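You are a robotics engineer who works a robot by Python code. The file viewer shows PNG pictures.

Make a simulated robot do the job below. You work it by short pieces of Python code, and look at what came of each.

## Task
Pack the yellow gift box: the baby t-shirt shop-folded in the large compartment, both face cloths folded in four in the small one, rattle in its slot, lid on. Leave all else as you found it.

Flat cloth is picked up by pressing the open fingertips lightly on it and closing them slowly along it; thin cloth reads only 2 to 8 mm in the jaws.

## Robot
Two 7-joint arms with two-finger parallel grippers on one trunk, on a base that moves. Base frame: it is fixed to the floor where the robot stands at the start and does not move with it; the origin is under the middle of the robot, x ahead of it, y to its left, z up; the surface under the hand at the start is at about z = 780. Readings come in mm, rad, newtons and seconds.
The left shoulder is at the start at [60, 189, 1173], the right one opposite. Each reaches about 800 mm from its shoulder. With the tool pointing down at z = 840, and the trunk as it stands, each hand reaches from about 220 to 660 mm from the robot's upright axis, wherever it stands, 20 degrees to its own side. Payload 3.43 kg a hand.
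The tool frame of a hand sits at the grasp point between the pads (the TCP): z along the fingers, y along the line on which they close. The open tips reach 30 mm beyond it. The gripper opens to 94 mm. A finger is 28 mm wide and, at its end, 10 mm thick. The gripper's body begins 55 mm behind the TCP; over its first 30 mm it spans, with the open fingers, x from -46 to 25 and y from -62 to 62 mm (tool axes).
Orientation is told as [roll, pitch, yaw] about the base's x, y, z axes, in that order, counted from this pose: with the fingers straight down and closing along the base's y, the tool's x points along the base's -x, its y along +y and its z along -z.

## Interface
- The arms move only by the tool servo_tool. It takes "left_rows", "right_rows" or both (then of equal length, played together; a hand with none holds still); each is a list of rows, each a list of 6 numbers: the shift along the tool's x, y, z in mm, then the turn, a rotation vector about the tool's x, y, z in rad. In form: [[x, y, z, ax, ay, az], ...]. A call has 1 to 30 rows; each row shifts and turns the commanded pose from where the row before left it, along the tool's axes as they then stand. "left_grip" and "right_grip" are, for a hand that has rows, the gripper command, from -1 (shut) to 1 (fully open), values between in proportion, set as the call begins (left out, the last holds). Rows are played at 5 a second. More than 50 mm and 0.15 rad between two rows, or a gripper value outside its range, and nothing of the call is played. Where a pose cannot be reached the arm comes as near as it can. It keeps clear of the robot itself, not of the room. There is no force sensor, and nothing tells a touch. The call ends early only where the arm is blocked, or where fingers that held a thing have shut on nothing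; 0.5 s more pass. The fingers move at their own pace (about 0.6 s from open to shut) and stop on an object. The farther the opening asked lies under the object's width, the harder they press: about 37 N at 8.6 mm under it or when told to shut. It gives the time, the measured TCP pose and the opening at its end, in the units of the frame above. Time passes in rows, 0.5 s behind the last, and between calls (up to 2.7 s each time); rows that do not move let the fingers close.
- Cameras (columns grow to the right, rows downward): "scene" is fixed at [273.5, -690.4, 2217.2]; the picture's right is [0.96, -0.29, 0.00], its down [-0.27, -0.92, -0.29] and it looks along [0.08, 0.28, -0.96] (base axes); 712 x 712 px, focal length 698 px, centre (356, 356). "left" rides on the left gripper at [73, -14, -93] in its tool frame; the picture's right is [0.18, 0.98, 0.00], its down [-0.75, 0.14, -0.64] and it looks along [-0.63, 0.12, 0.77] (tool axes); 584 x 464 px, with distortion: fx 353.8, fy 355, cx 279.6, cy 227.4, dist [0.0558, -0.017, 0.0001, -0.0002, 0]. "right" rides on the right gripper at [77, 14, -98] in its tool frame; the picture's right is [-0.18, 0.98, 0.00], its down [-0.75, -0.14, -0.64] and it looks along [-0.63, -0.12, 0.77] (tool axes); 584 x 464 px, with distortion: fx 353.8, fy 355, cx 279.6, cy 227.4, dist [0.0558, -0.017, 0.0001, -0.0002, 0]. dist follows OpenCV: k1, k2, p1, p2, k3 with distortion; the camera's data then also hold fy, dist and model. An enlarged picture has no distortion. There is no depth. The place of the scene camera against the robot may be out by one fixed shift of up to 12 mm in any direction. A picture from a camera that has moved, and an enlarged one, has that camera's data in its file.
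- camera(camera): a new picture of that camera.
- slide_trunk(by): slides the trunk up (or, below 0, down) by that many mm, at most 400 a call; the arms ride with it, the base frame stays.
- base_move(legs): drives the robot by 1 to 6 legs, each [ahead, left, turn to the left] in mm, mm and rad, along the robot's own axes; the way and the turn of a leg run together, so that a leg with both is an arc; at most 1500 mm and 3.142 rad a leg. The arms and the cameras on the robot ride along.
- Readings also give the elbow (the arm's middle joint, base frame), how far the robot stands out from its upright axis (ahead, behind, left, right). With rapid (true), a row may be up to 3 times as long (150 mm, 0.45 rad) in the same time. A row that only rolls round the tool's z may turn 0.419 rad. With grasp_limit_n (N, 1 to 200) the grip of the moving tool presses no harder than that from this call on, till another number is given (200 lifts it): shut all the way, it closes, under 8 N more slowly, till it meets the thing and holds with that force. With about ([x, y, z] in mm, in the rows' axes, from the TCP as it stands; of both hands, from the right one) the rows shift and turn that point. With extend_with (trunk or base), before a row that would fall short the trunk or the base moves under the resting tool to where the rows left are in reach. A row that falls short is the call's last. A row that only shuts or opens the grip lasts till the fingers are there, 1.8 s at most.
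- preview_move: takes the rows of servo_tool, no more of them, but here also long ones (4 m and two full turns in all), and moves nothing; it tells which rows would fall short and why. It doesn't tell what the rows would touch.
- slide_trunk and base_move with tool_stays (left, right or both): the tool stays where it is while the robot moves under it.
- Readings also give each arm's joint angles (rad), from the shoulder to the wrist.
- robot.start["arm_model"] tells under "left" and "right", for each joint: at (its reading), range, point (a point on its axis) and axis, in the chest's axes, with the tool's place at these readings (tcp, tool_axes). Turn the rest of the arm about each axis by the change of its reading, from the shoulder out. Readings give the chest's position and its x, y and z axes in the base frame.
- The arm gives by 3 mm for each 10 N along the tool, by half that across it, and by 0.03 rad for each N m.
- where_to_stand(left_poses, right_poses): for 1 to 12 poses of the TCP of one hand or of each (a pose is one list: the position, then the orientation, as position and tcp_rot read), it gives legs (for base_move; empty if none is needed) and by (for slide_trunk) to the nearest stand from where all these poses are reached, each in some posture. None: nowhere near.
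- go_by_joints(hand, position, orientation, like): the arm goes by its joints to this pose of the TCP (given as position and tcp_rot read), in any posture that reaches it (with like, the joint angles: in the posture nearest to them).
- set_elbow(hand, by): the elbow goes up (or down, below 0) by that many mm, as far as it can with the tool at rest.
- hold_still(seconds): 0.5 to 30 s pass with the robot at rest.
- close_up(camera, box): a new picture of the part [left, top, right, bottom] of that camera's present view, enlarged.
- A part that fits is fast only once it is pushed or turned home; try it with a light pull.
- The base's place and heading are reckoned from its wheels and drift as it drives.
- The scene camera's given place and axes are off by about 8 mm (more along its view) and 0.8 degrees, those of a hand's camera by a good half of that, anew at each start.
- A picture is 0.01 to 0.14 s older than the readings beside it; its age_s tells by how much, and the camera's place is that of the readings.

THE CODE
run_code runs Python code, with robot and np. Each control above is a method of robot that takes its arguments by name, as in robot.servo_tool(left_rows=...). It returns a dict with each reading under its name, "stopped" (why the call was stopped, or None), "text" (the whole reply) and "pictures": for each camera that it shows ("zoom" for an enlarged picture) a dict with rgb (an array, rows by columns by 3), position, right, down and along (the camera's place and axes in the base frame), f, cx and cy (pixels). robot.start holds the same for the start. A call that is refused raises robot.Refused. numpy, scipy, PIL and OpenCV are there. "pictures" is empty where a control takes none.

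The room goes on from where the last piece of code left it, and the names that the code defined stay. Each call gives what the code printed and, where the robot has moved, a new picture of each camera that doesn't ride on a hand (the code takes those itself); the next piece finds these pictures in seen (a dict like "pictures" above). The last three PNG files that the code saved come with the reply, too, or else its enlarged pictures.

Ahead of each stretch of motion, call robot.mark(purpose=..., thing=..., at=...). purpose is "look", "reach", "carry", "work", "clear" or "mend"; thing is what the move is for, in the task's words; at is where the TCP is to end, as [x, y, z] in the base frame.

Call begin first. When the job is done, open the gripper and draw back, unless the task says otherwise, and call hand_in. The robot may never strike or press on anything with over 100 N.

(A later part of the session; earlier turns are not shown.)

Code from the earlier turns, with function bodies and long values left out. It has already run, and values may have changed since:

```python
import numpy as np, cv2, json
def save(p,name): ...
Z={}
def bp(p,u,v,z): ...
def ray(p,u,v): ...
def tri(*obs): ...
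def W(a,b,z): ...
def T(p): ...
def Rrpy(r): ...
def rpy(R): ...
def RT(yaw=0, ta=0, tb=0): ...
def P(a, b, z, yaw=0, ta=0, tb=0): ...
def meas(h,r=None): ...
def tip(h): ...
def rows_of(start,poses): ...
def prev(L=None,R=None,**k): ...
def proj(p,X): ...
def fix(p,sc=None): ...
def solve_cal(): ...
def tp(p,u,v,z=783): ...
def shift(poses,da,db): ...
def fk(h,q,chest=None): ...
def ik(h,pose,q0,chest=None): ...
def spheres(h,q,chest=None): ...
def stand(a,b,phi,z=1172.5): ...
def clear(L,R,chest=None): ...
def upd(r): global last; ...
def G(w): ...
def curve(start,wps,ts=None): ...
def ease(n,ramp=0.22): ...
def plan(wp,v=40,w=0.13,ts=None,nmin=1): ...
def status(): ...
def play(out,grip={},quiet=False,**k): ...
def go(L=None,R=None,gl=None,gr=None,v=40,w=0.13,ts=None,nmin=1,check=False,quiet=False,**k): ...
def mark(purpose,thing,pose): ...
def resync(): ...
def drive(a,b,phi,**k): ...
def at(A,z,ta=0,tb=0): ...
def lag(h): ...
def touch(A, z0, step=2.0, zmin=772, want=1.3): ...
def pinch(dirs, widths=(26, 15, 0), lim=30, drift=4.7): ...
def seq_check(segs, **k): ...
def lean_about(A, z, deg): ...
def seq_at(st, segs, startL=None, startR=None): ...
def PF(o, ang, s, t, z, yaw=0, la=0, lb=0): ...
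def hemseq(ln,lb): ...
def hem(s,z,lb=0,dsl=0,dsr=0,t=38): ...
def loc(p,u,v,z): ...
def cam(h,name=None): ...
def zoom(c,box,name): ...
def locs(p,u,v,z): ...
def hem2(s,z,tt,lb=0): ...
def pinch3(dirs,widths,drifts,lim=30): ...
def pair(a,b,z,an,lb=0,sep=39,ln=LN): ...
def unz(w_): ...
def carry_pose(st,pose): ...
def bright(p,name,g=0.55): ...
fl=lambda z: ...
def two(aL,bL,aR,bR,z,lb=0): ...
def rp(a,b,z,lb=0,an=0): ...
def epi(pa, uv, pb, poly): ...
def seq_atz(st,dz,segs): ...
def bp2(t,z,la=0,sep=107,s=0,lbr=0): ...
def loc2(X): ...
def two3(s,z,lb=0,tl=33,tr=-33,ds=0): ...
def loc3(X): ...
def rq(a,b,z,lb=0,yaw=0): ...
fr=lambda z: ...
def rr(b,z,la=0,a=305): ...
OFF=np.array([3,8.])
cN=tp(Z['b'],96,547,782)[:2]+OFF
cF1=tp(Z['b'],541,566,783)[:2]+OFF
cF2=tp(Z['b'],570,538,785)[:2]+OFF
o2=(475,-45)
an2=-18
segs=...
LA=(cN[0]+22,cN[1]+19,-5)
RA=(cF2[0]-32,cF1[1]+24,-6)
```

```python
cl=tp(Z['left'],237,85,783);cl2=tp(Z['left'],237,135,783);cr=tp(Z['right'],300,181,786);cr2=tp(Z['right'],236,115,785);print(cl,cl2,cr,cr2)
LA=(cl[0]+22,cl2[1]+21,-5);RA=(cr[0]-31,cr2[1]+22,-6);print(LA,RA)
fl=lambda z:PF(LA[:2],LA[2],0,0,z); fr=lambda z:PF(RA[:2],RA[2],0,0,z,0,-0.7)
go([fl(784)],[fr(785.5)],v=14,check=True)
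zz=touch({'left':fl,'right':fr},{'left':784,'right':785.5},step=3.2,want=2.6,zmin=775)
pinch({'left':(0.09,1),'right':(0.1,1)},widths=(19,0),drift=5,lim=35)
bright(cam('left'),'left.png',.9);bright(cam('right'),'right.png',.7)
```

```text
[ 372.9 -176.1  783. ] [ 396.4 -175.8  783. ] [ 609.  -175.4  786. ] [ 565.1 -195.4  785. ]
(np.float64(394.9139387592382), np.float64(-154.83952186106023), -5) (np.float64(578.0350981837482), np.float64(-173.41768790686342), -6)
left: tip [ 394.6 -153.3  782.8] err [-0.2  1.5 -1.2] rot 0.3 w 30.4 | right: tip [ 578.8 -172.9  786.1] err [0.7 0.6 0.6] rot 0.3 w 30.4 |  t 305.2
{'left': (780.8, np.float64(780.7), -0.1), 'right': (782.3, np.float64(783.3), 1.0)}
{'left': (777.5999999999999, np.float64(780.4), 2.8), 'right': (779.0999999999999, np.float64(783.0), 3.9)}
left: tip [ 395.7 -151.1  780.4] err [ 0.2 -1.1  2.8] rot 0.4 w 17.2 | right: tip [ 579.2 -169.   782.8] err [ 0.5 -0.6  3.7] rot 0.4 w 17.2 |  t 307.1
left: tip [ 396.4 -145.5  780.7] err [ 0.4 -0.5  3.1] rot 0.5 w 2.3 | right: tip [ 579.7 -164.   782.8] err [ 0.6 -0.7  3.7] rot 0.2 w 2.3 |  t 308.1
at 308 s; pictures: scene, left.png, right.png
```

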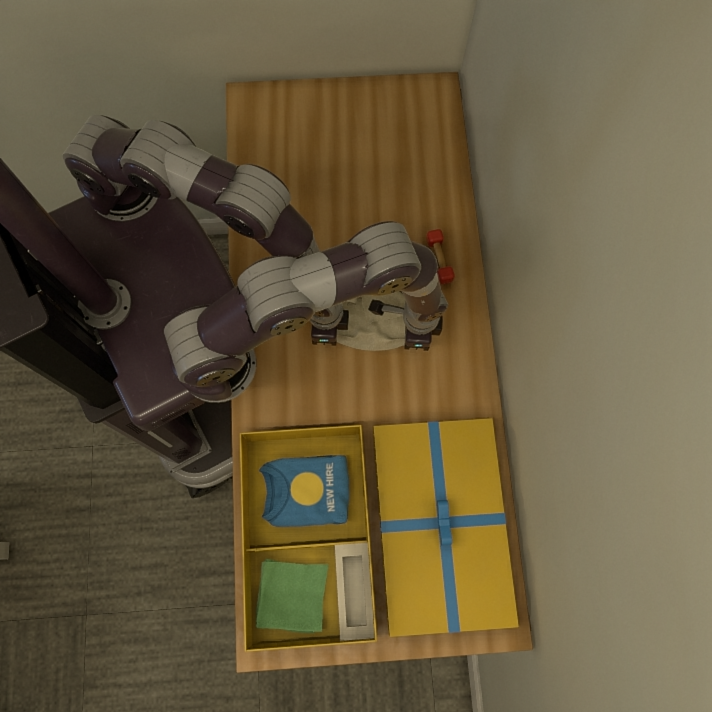

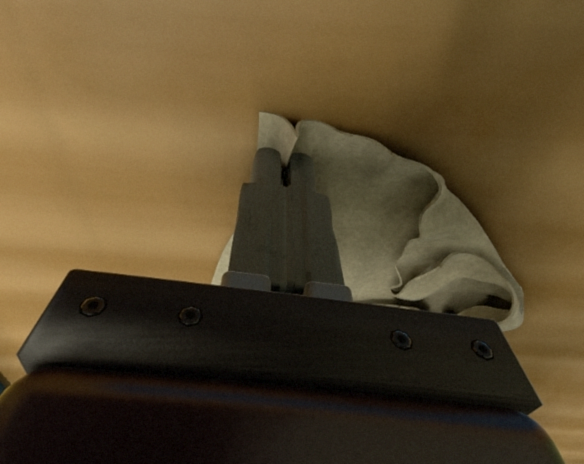

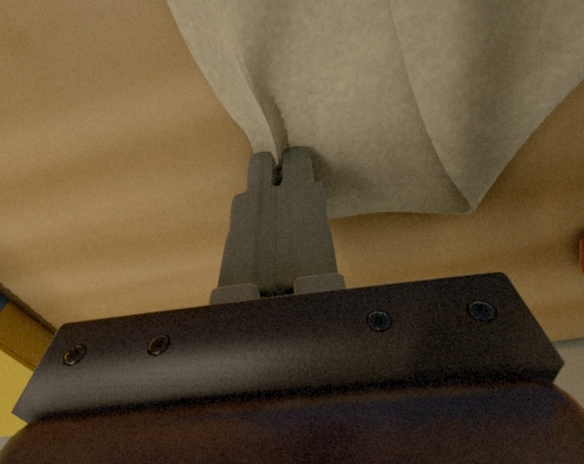

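```python
SEP=94
Lw=[P(395,-135,880,-7),bp2(-55,1045,0,SEP)[0]];Rw=[P(579,-158,882,-8),bp2(-55,1045,0,SEP,lbr=-6)[1]]
mark('work','beige face cloth',Lw[-1])
go(Lw,Rw,v=28,check=True)
bright(cam('left'),'left.png',.9);bright(cam('right'),'right.png',.7);zoom('scene',[280,210,460,390],'b')
```

```text
left: tip [ 367.6  -67.  1044.7] err [-0.9  1.1 -0.3] rot 0.4 w 2.3 | right: tip [ 547.9 -125.6 1047.8] err [0.7 0.7 0.8] rot 0.3 w 2.3 |  t 311.4
at 313 s; pictures: scene, left.png, right.png, b.png
```

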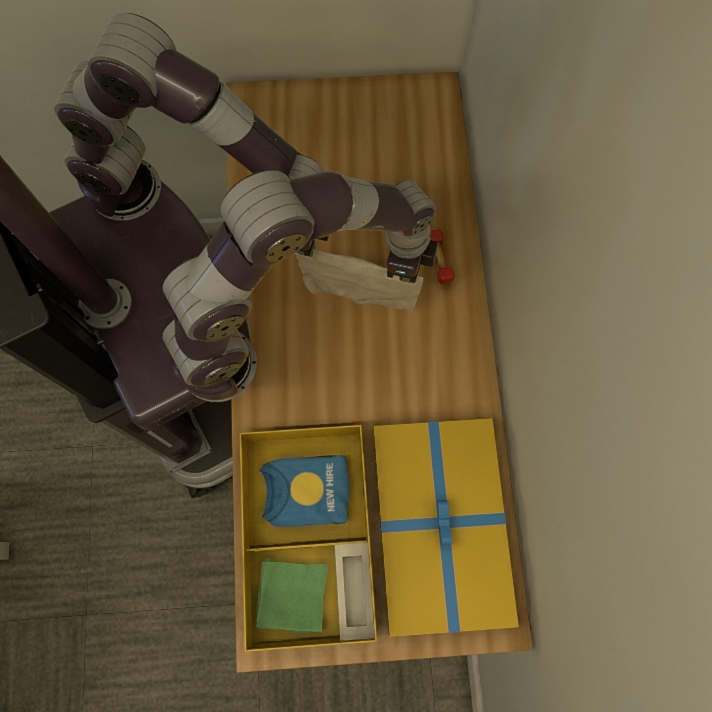

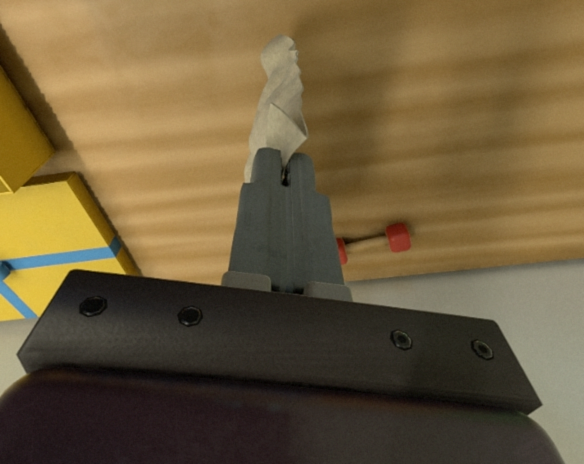

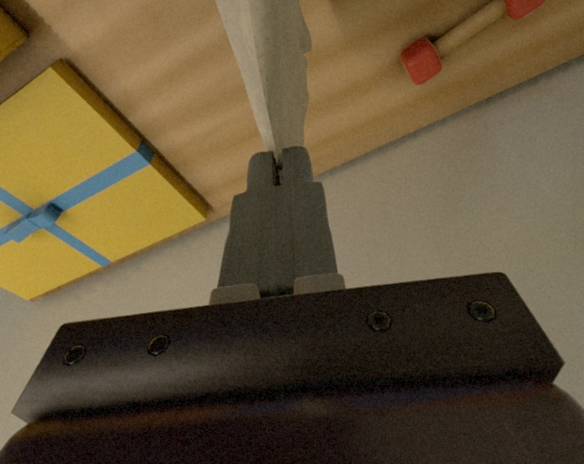

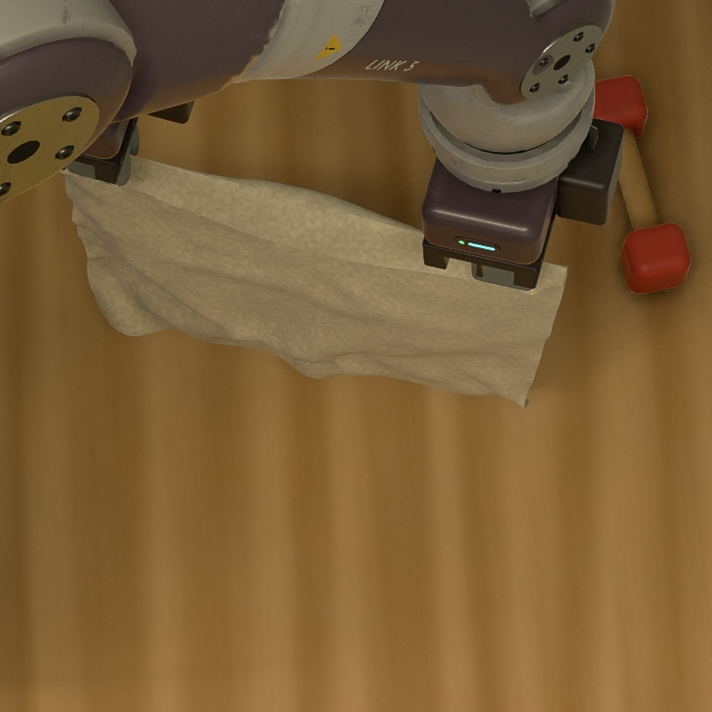

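```python
zoom('left',[230,15,340,160],'a');zoom('scene',[290,255,340,305],'c')
```

```text
at 314 s; pictures: a.png, c.png
```

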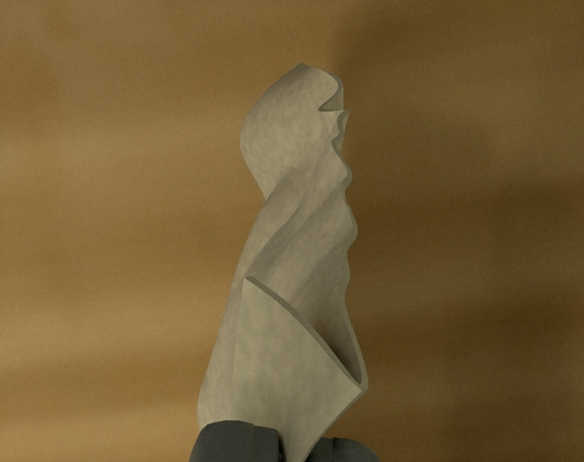

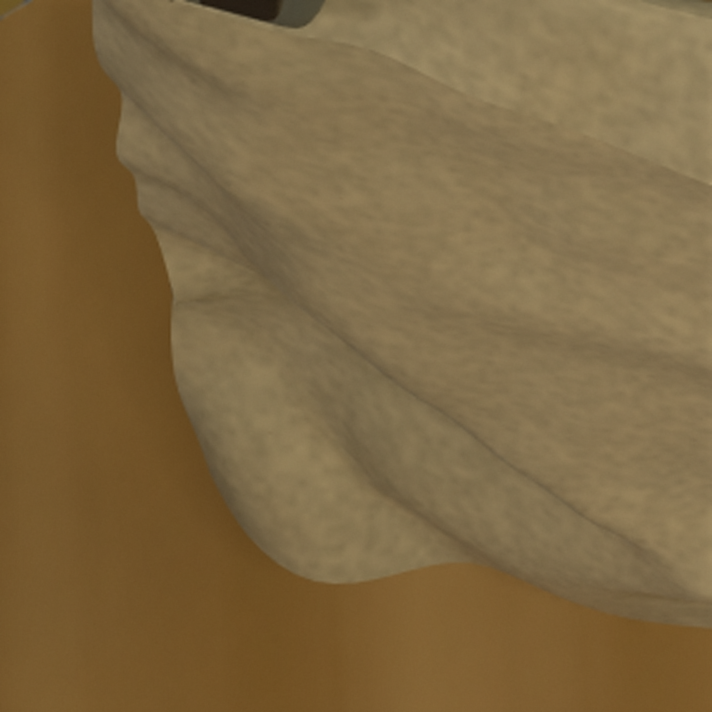

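```python
w_=[bp2(20,1040,0,SEP,lbr=-6),bp2(72,1022,0,SEP,lbr=-6),bp2(54,996,0,SEP,lbr=-5),bp2(0,982,0,SEP,lbr=-4),bp2(-56,944,0,SEP,lbr=-3),bp2(-98,897,0,SEP)]
go(*unz(w_),v=22,check=True)
bright(cam('left'),'left.png',.9);bright(cam('right'),'right.png',.7);zoom('scene',[280,210,460,390],'b')
```

```text
left: tip [ 355.2 -108.   896.3] err [-0.   1.  -0.7] rot 0.4 w 2.3 | right: tip [ 535.2 -167.5  899.1] err [ 1.2 -0.2  0.1] rot 0.3 w 2.3 |  t 319.7
at 320 s; pictures: scene, left.png, right.png, b.png
```

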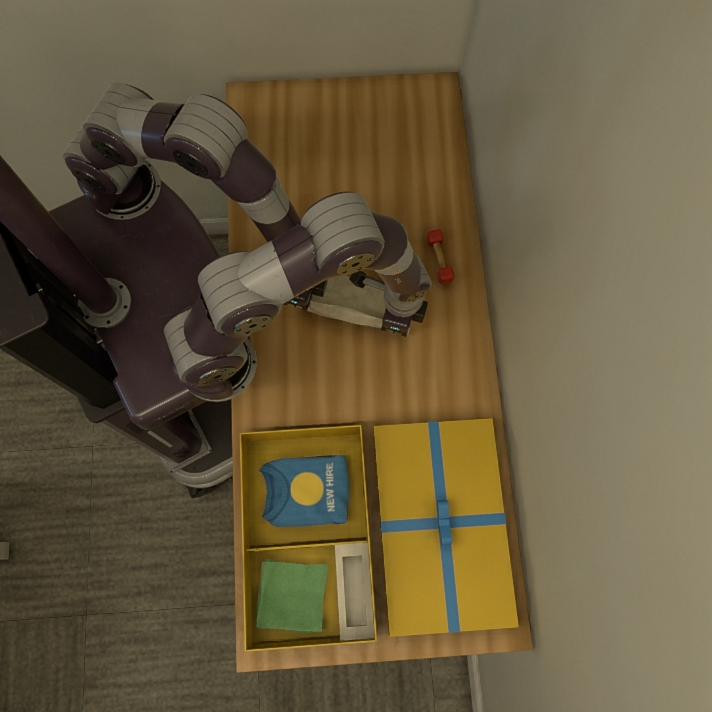

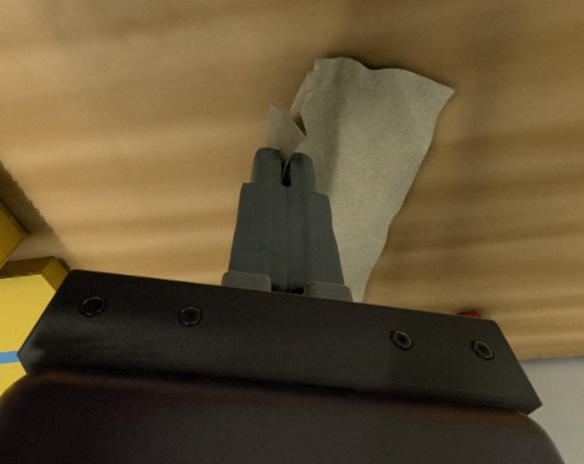

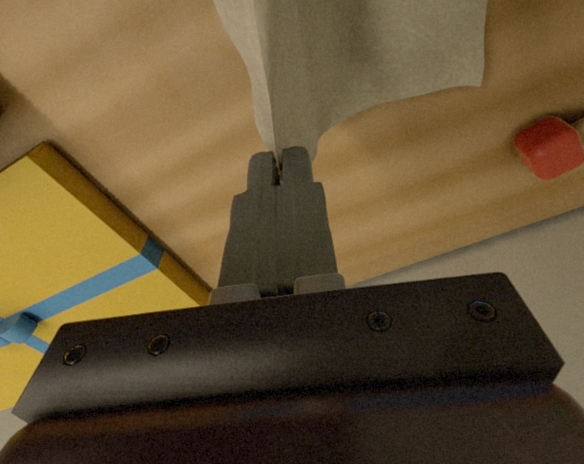

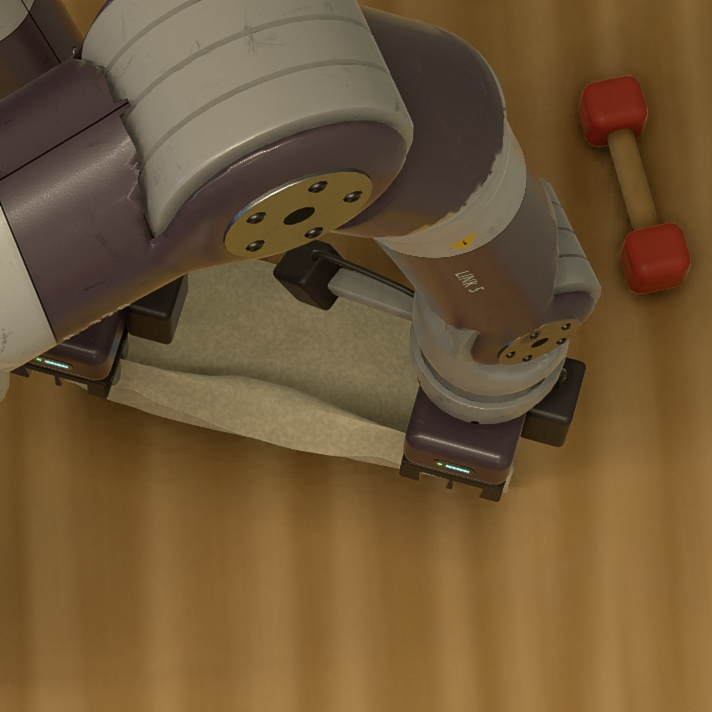

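```python
cL=loc2(tp(Z['left'],456,90,784));cR=loc2(tp(Z['right'],483,85,784));print(cL,cR,loc2(tp(Z['left'],362,300,782)),loc2(tp(Z['right'],487,0,784)))
te=(cL[1]+cR[1])/2
w_=[bp2(-86,868,-2,SEP),bp2(-48,846,-5,SEP),bp2(te-50,818,-8,SEP)]
go(*unz(w_),v=18,check=True)
bright(cam('left'),'left.png',.9);bright(cam('right'),'right.png',.7);zoom('scene',[280,210,460,390],'b')
```

```text
[-108.5   17. ] [122.2  29.9] [108.1  30. ] [73.3 23.4]
left: tip [377.3 -39.9 816.9] err [-0.2  1.1 -1.1] rot 0.4 w 2.3 | right: tip [556.9 -99.2 820.2] err [0.8 0.  0.2] rot 0.3 w 2.3 |  t 321.9
at 322 s; pictures: scene, left.png, right.png, b.png
```

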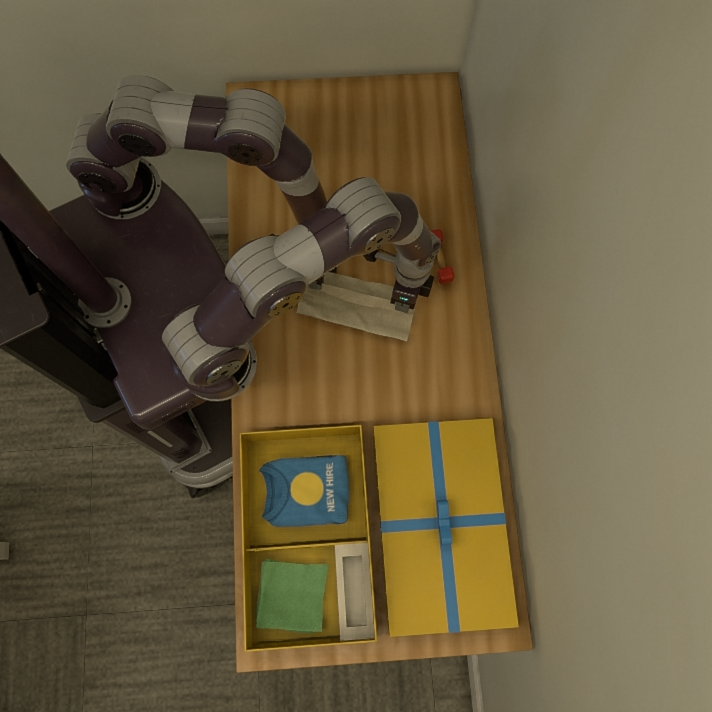

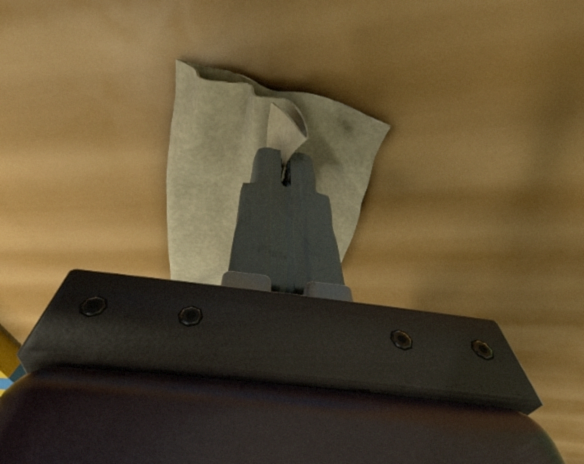

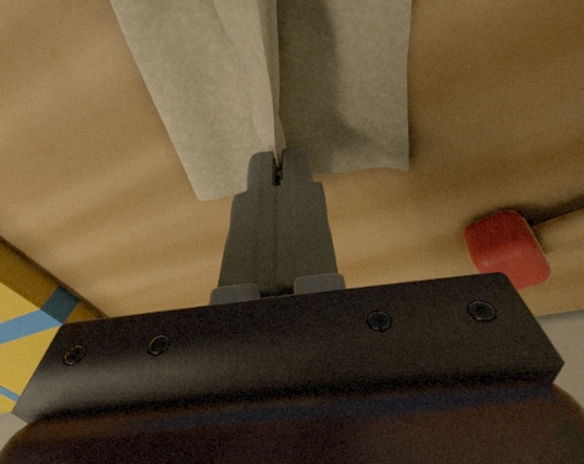

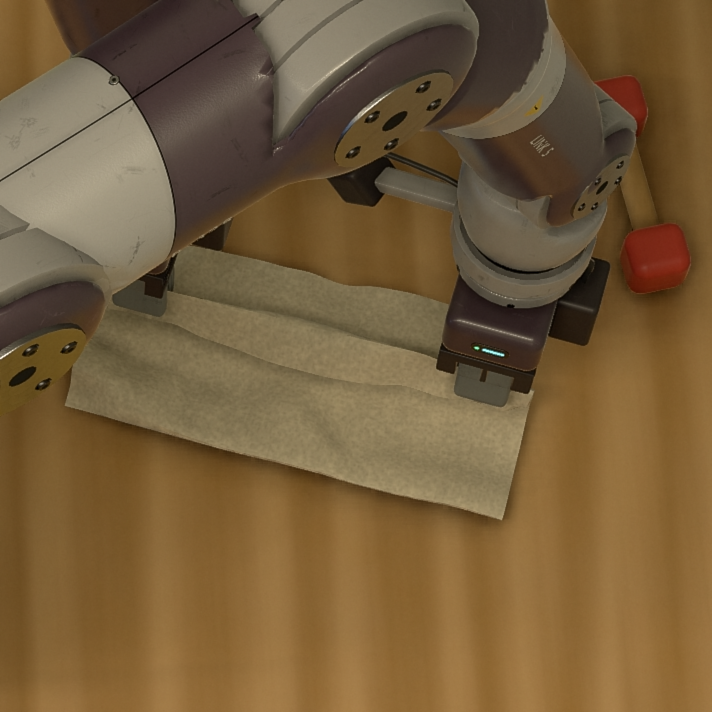

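```python
cL=loc2(tp(Z['left'],391,125,784));cR=loc2(tp(Z['right'],409,170,784))
print(cL,cR,'fold',loc2(tp(Z['left'],177,60,785)),loc2(tp(Z['right'],199,199,787)),'held L',loc2(tp(Z['left'],272,104,812)))
sk=np.degrees(np.arctan2(cR[1]-cL[1],cR[0]-cL[0]));print(sk)
sL=cL[0]+21;sR=sL+187
def bq(dt,z,la): return PF(o2,an2,sL,cL[1]+dt,z,sk,la),PF(o2,an2,sR,cR[1]+dt-2,z+2.5,sk,la)
go(*unz([bq(-35,797,-10)]),v=10,check=True)
go(*unz([bq(-20,796,-3)]),gl=42,gr=42,nmin=3)
bright(cam('left'),'left.png',.9);bright(cam('right'),'right.png',.7);zoom('scene',[280,210,460,390],'b')
```

```text
[-111.    17.9] [120.9  27.7] fold [-116.9  -77.9] [126.  -88.2] held L [-118.7  -33. ]
2.417420587372933
left: tip [383.6 -32.4 796.2] err [-0.6  0.9 -0.7] rot 0.2 w 2.3 | right: tip [564.9 -83.3 800.1] err [0.6 0.4 0.6] rot 0.4 w 2.3 |  t 323.2
left: tip [388.4 -17.9 794.6] err [-0.3  1.2 -1.4] rot 0.2 w 42.1 | right: tip [569.9 -69.8 798.9] err [ 0.9 -0.2  0.4] rot 0.2 w 42.5 |  t 324.4
at 324 s; pictures: scene, left.png, right.png, b.png
```

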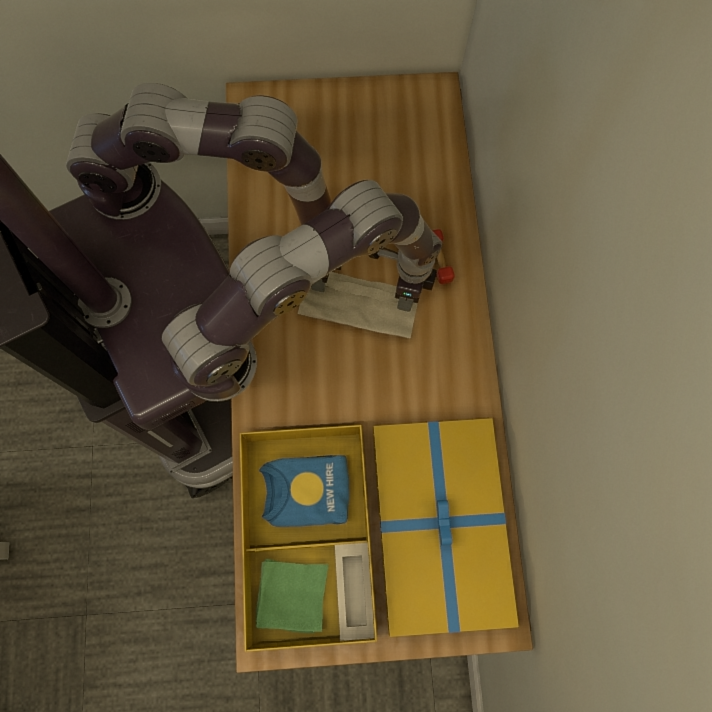

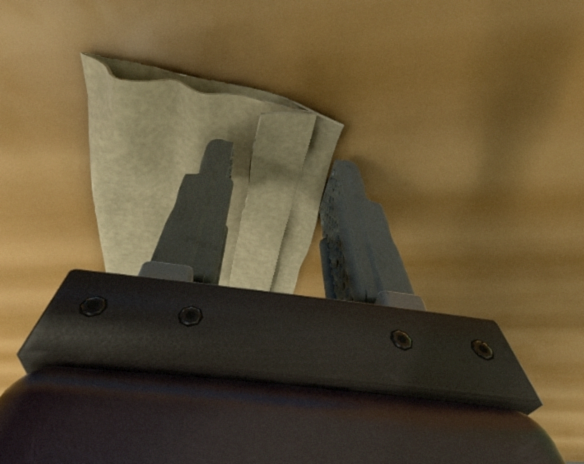

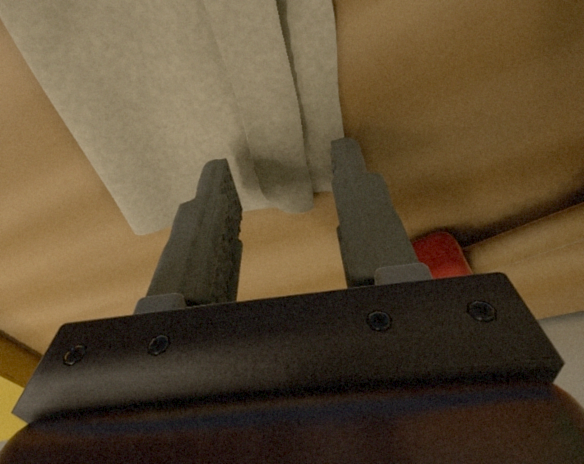

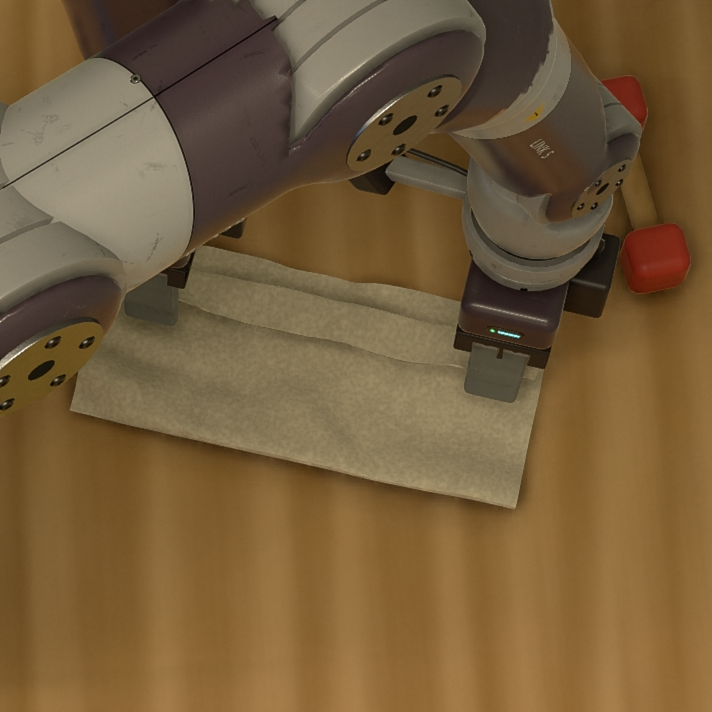

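```python
status()
cam('left','lA'); cam('right','rA')
```

```text
left: tip [388.4 -17.9 794.6] err [-0.3  1.2 -1.4] rot 0.2 w 42.1 | right: tip [569.9 -69.8 798.9] err [ 0.9 -0.2  0.4] rot 0.2 w 42.5 |  t 324.4
at 324 s; pictures: lA.png, rA.png
```

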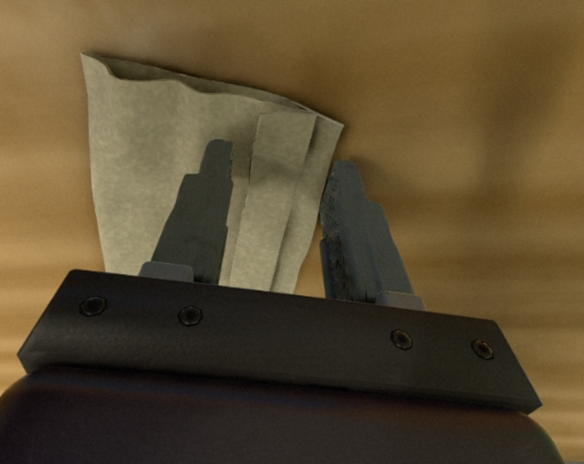

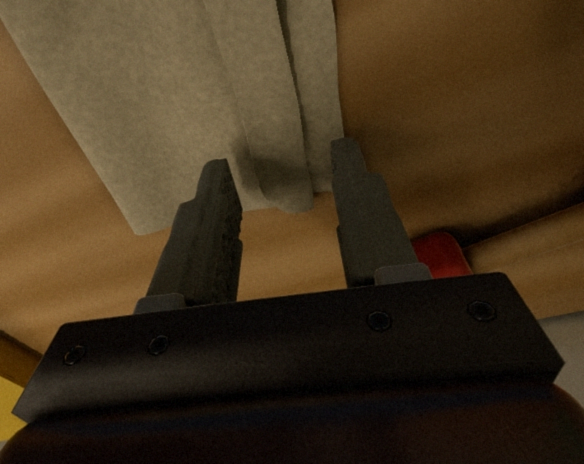

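```python
print(sL,sR,cL,cR,sk,o2,an2)
zoom('left',[180,60,400,300],'lAz'); zoom('right',[170,60,400,260],'rAz')
s=cam('scene','sA') if False else None
r=robot.camera(camera='scene'); 
from PIL import Image
Image.fromarray(r['pictures']['scene']['rgb']).save('sA.png')
```

```text
-89.98883719108956 97.01116280891044 [-111.    17.9] [120.9  27.7] 2.417420587372933 (475, -45) -18
at 324 s; pictures: lAz.png, rAz.png, sA.png
```

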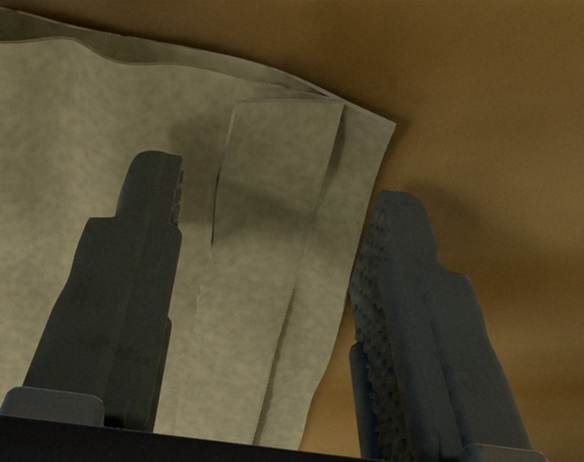

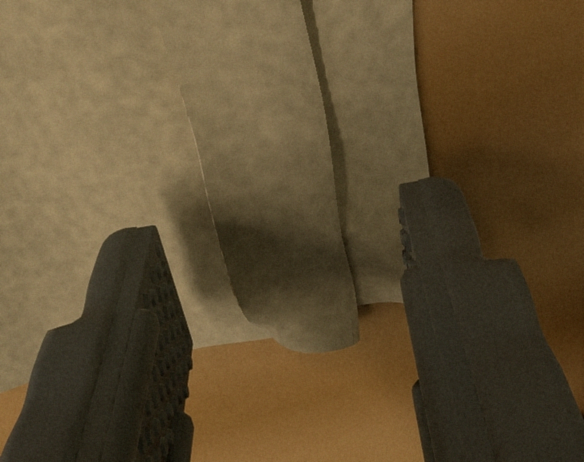

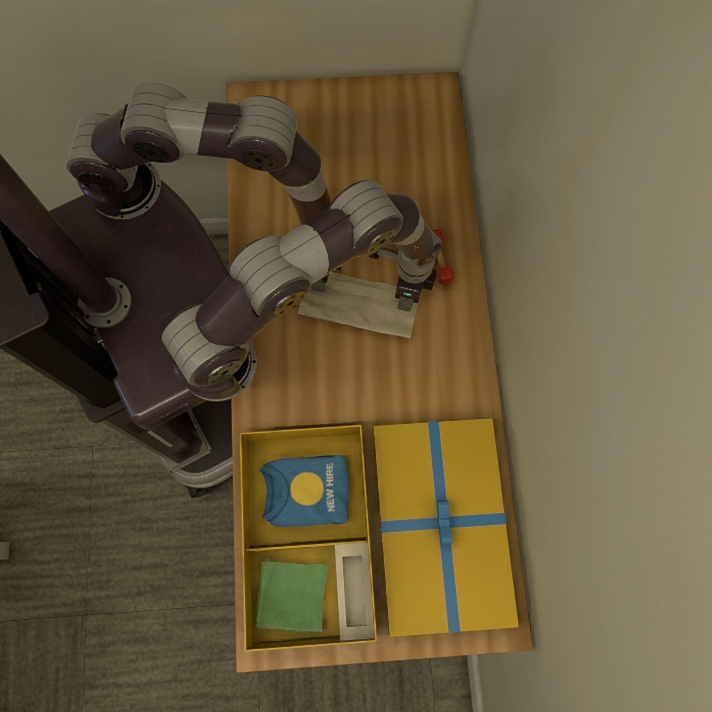

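```python
for nm,pts,z in [('lAz',{'free0':(236,101),'free1':(213,240),'hinge0':(342,104),'hinge1':(305,240),'low0':(395,124),'low1':(360,250)},783),('rAz',{'free0':(182,90),'free1':(215,230),'free2':(245,320),'hinge0':(325,120),'hinge1':(358,335),'low0':(420,100),'low1':(428,175)},786)]:
    for k,(u,v) in pts.items():
        zz=z+(5 if 'hinge' in k else (-2 if 'low' in k else 0))
        print(nm,k,loc2(T(bp(Z[nm],u,v,zz))).round(1))
print(loc2(tip('left')),loc2(tip('right')))
```

```text
lAz free0 [-107.5  -12.6]
lAz free1 [-73.7 -11.4]
lAz hinge0 [-114.     7.6]
lAz hinge1 [-82.2   8.5]
lAz low0 [-109.9   20.4]
lAz low1 [-78.5  22.7]
rAz free0 [ 69.5 -10.5]
rAz free1 [ 97.  -10.2]
rAz free2 [118.7  -8.2]
rAz hinge0 [75.9 13.6]
rAz hinge1 [121.4  15.1]
rAz low0 [77.3 29.9]
rAz low1 [91.5 30.7]
[-90.7  -1. ] [98.   5.7]
at 324 s; pictures: none, as the robot has not moved
```

```python
def bq3(dt,z,la): return PF(o2,an2,sL,cL[1]+dt,z,sk,la),PF(o2,an2,sR,cR[1]+dt-4,z+1.5,sk,la)
L,R=unz([bq3(-20,790,4),bq3(-16,787.5,7),bq3(-3,787.5,7)])
mark('work','beige face cloth',R[-1])
go(L,R,v=6,w=0.06)
zoom('left',[180,60,400,300],'lBz'); zoom('right',[170,60,400,260],'rBz')
```

```text
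left: tip [394.1  -2.5 787.2] err [ 0.1  0.6 -0.3] rot 0.2 w 42.1 | right: tip [574.5 -55.  789.1] err [1.  0.4 0.1] rot 0.4 w 42.5 |  t 326.9
at 327 s; pictures: scene, lBz.png, rBz.png
```

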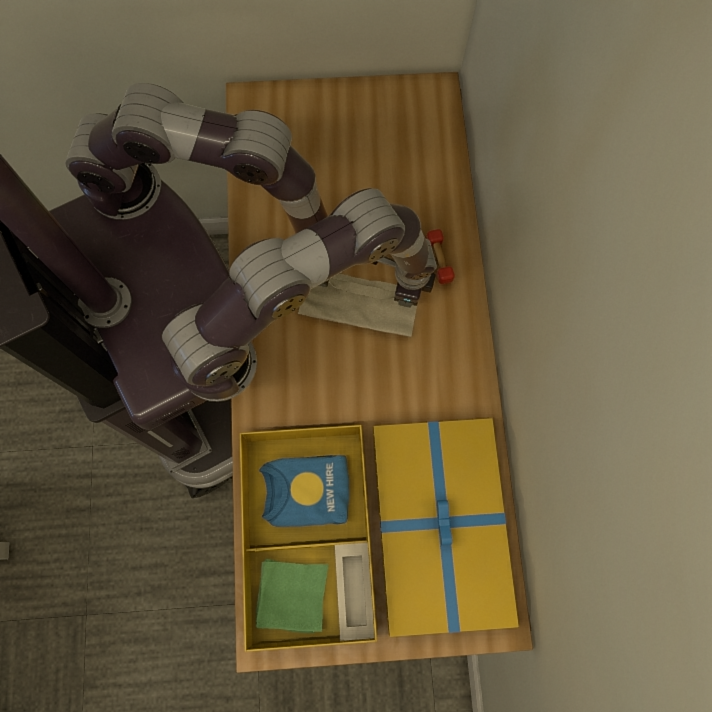

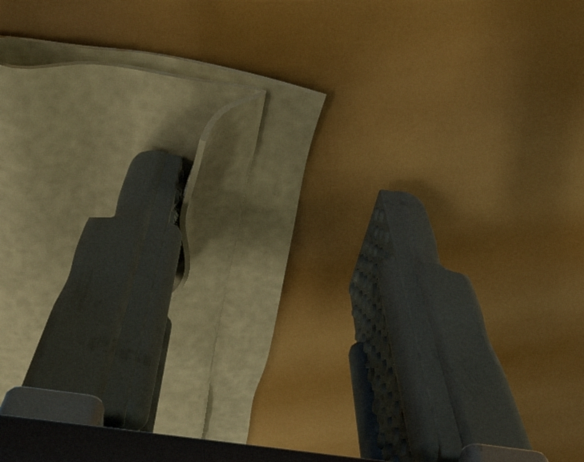

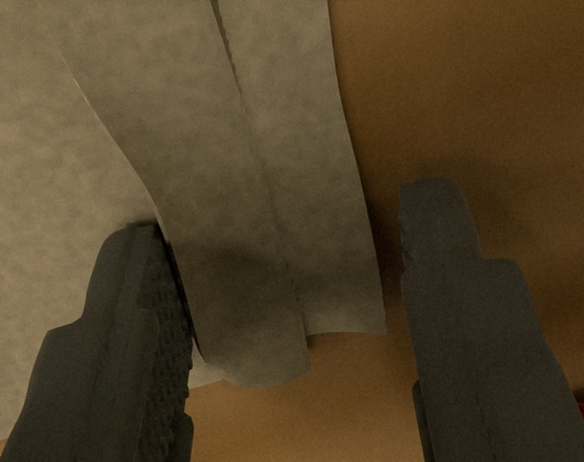

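```python
for nm,pts,z in [('lBz',{'free0':(200,145),'hinge0':(265,90),'hinge1':(235,250),'low0':(326,95),'low1':(290,250)},783),('rBz',{'free0':(65,55),'free1':(160,215),'free2':(205,360),'hinge0':(245,120),'hinge1':(310,365),'low0':(343,100),'low1':(375,225),'lowc':(385,333)},786)]:
    for k,(u,v) in pts.items():
        zz=z+(3 if 'hinge' in k else (-2 if 'low' in k else 0))
        print(nm,k,loc2(T(bp(Z[nm],u,v,zz))).round(1))
print(loc2(tip('left')),loc2(tip('right')))
cam('right','rB');zoom('scene',[280,230,480,370],'sB')
```

```text
lBz free0 [-100.7   -0.4]
lBz hinge0 [-114.9    9.2]
lBz hinge1 [-79.2  10.6]
lBz low0 [-114.1   22.1]
lBz low1 [-77.6  24. ]
rBz free0 [56.3 -8. ]
rBz free1 [85.  -0.4]
rBz free2 [117.4   0.8]
rBz hinge0 [70.1 16.9]
rBz hinge1 [121.2  21. ]
rBz low0 [71.9 33.4]
rBz low1 [95.9 37. ]
rBz lowc [120.6  37.2]
[-90.1  15.4] [97.7 21.3]
at 327 s; pictures: rB.png, sB.png
```

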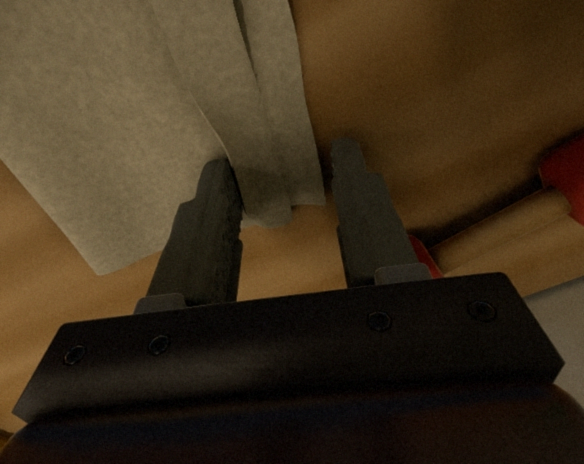

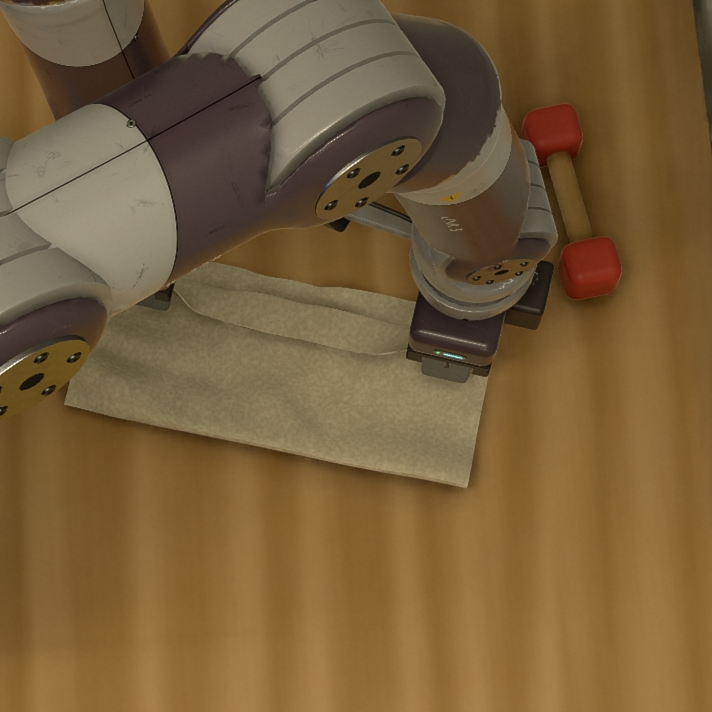

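```python
status()
def bq4(dt,zl,zr,la,ds=0): return PF(o2,an2,sL+ds,cL[1]+dt,zl,sk,la),PF(o2,an2,sR-ds,cR[1]+dt-4,zr,sk,la)
L,R=unz([bq4(1,789,793,8),bq4(6,790.5,796,9),bq4(16,792.5,798,10,2),bq4(24,792.5,797,10,4)])
mark('work','beige face cloth',R[-1])
go(L,R,v=5,w=0.06)
zoom('left',[150,40,400,300],'lCz'); zoom('right',[100,0,420,260],'rCz');zoom('scene',[280,230,480,370],'sC')
```

```text
left: tip [394.1  -2.5 787.2] err [ 0.1  0.6 -0.3] rot 0.2 w 42.1 | right: tip [574.5 -55.  789.1] err [1.  0.4 0.1] rot 0.4 w 42.5 |  t 326.9
left: tip [405.5  22.4 791.6] err [-0.8  0.9 -0.9] rot 0.2 w 42.1 | right: tip [578.6 -27.9 796.9] err [ 0.6  0.6 -0. ] rot 0.5 w 42.1 |  t 329.1
at 329 s; pictures: scene, lCz.png, rCz.png, sC.png
```

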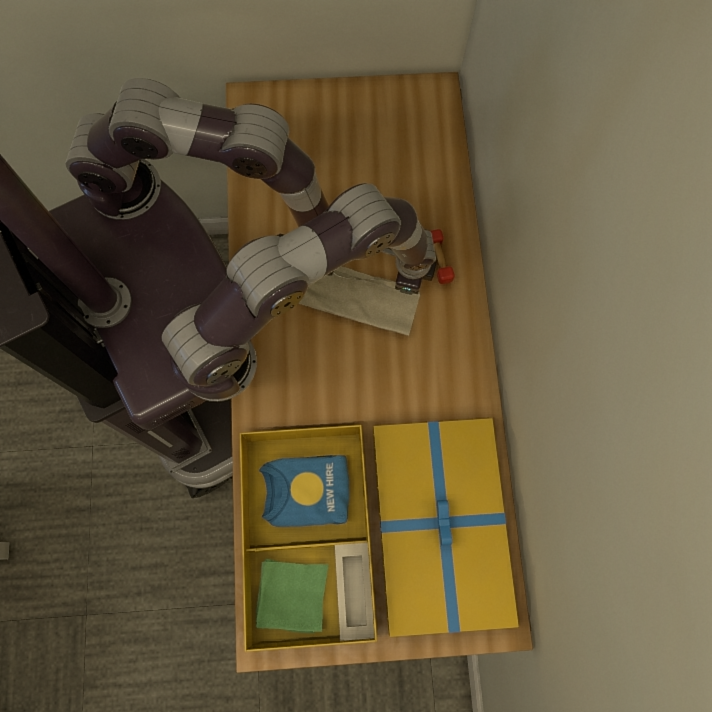

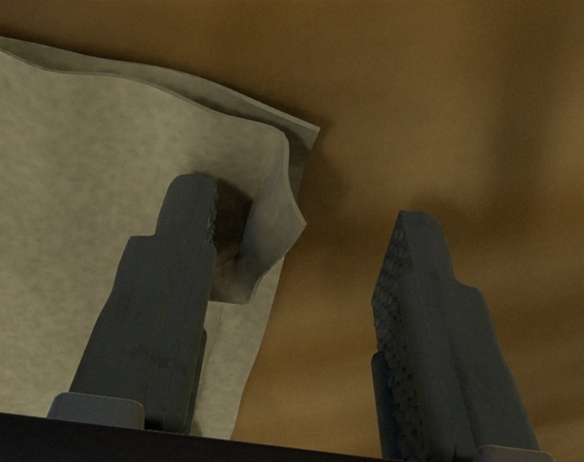

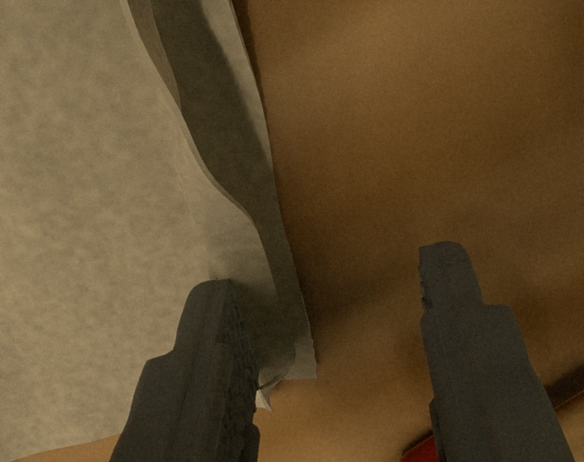

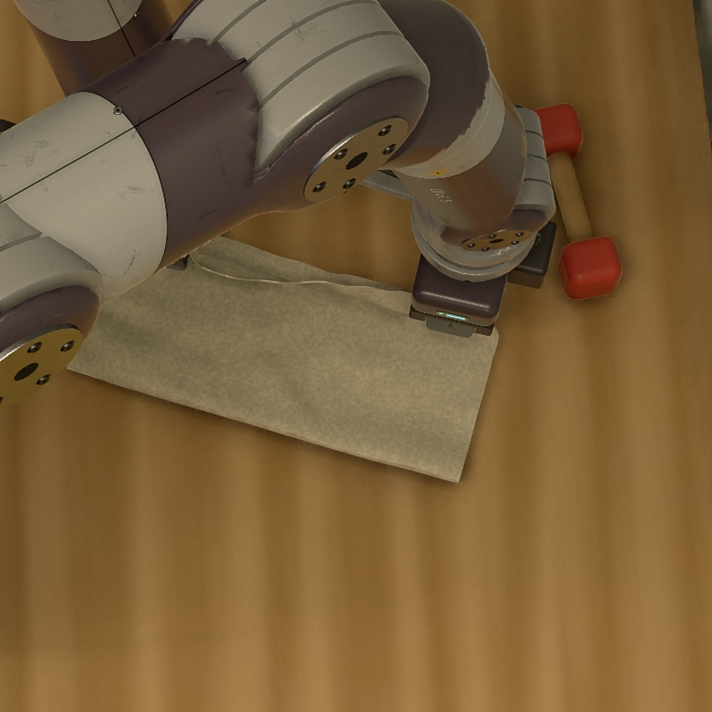

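```python
cam('right','rC'); cam('left','lC'); zoom('scene',[320,255,420,325],'sC2')
print(loc2(tip('left')),loc2(tip('right')))
for nm,pts in [('lCz',{'corner':(305,224,800),'hinge0':(285,137,786),'low0':(320,128,781),'low1':(265,320,781)}),('rCz',{'low0':(255,100,784),'lowc':(316,377,784),'top':(250,215,800)})]:
    for k,(u,v,zz) in pts.items(): print(nm,k,loc2(T(bp(Z[nm],u,v,zz))).round(1))
```

```text
[-86.9  42.6] [93.2 48.3]
lCz corner [-93.9  41.2]
lCz hinge0 [-105.7   36.6]
lCz low0 [-106.7   45. ]
lCz low1 [-51.7  43.5]
rCz low0 [49.1 39.2]
rCz lowc [121.1  40.3]
rCz top [66.  33.1]
at 329 s; pictures: rC.png, lC.png, sC2.png
```

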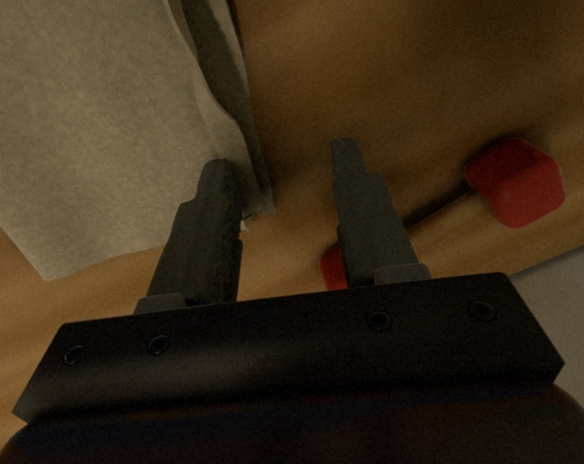

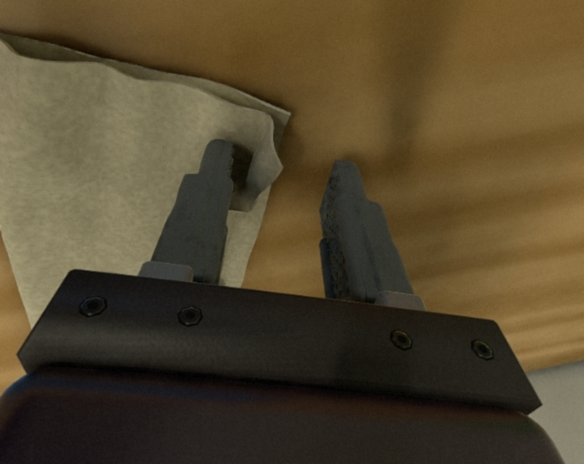

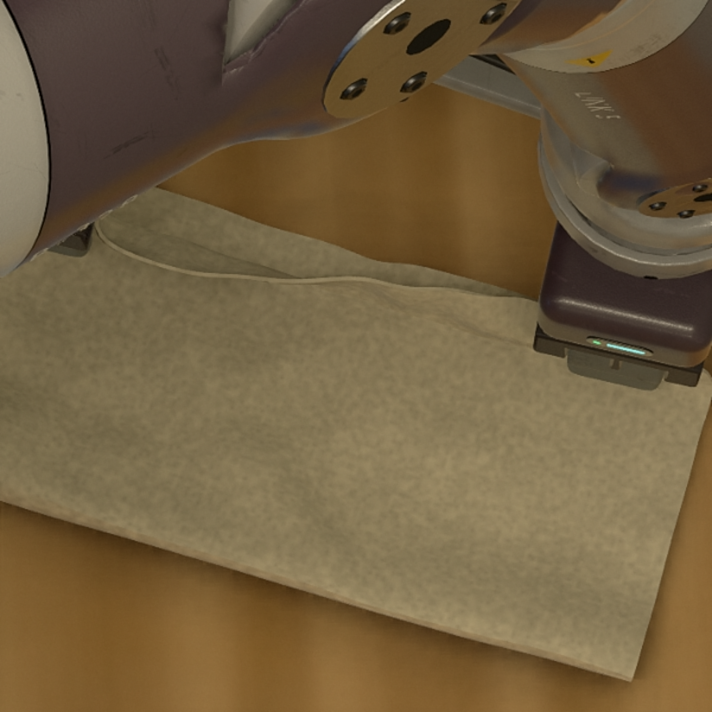

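```python
def bq5(dl,dr,zl,zr,la,dsl,dsr): return PF(o2,an2,sL+dsl,cL[1]+dl,zl,sk,la),PF(o2,an2,sR-dsr,cR[1]+dr-4,zr,sk,la)
L,R=unz([bq5(30,29,797,797,10,5,8),bq5(40,35,798,796,10,8,16),bq5(50,40,796,794,10,14,28)])
mark('work','beige face cloth',R[-1])
go(L,R,v=6,w=0.06,check='only')
go(L,R,v=6,w=0.06)
zoom('left',[100,20,400,300],'lDz'); zoom('right',[60,0,420,280],'rDz');zoom('scene',[280,230,480,370],'sD')
```

```text
7 rows every row is in reach [(20, 0, 0), (5, 0, 0), (-13, 0, 0), (-13, 0, 0)]
left: tip [423.9  44.7 795.5] err [ 0.1  1.5 -0.5] rot 0.2 w 42.1 | right: tip [561.5  -6.3 793.5] err [ 1.3 -0.4 -0.4] rot 0.5 w 42.5 |  t 331.5
at 332 s; pictures: scene, lDz.png, rDz.png, sD.png
```

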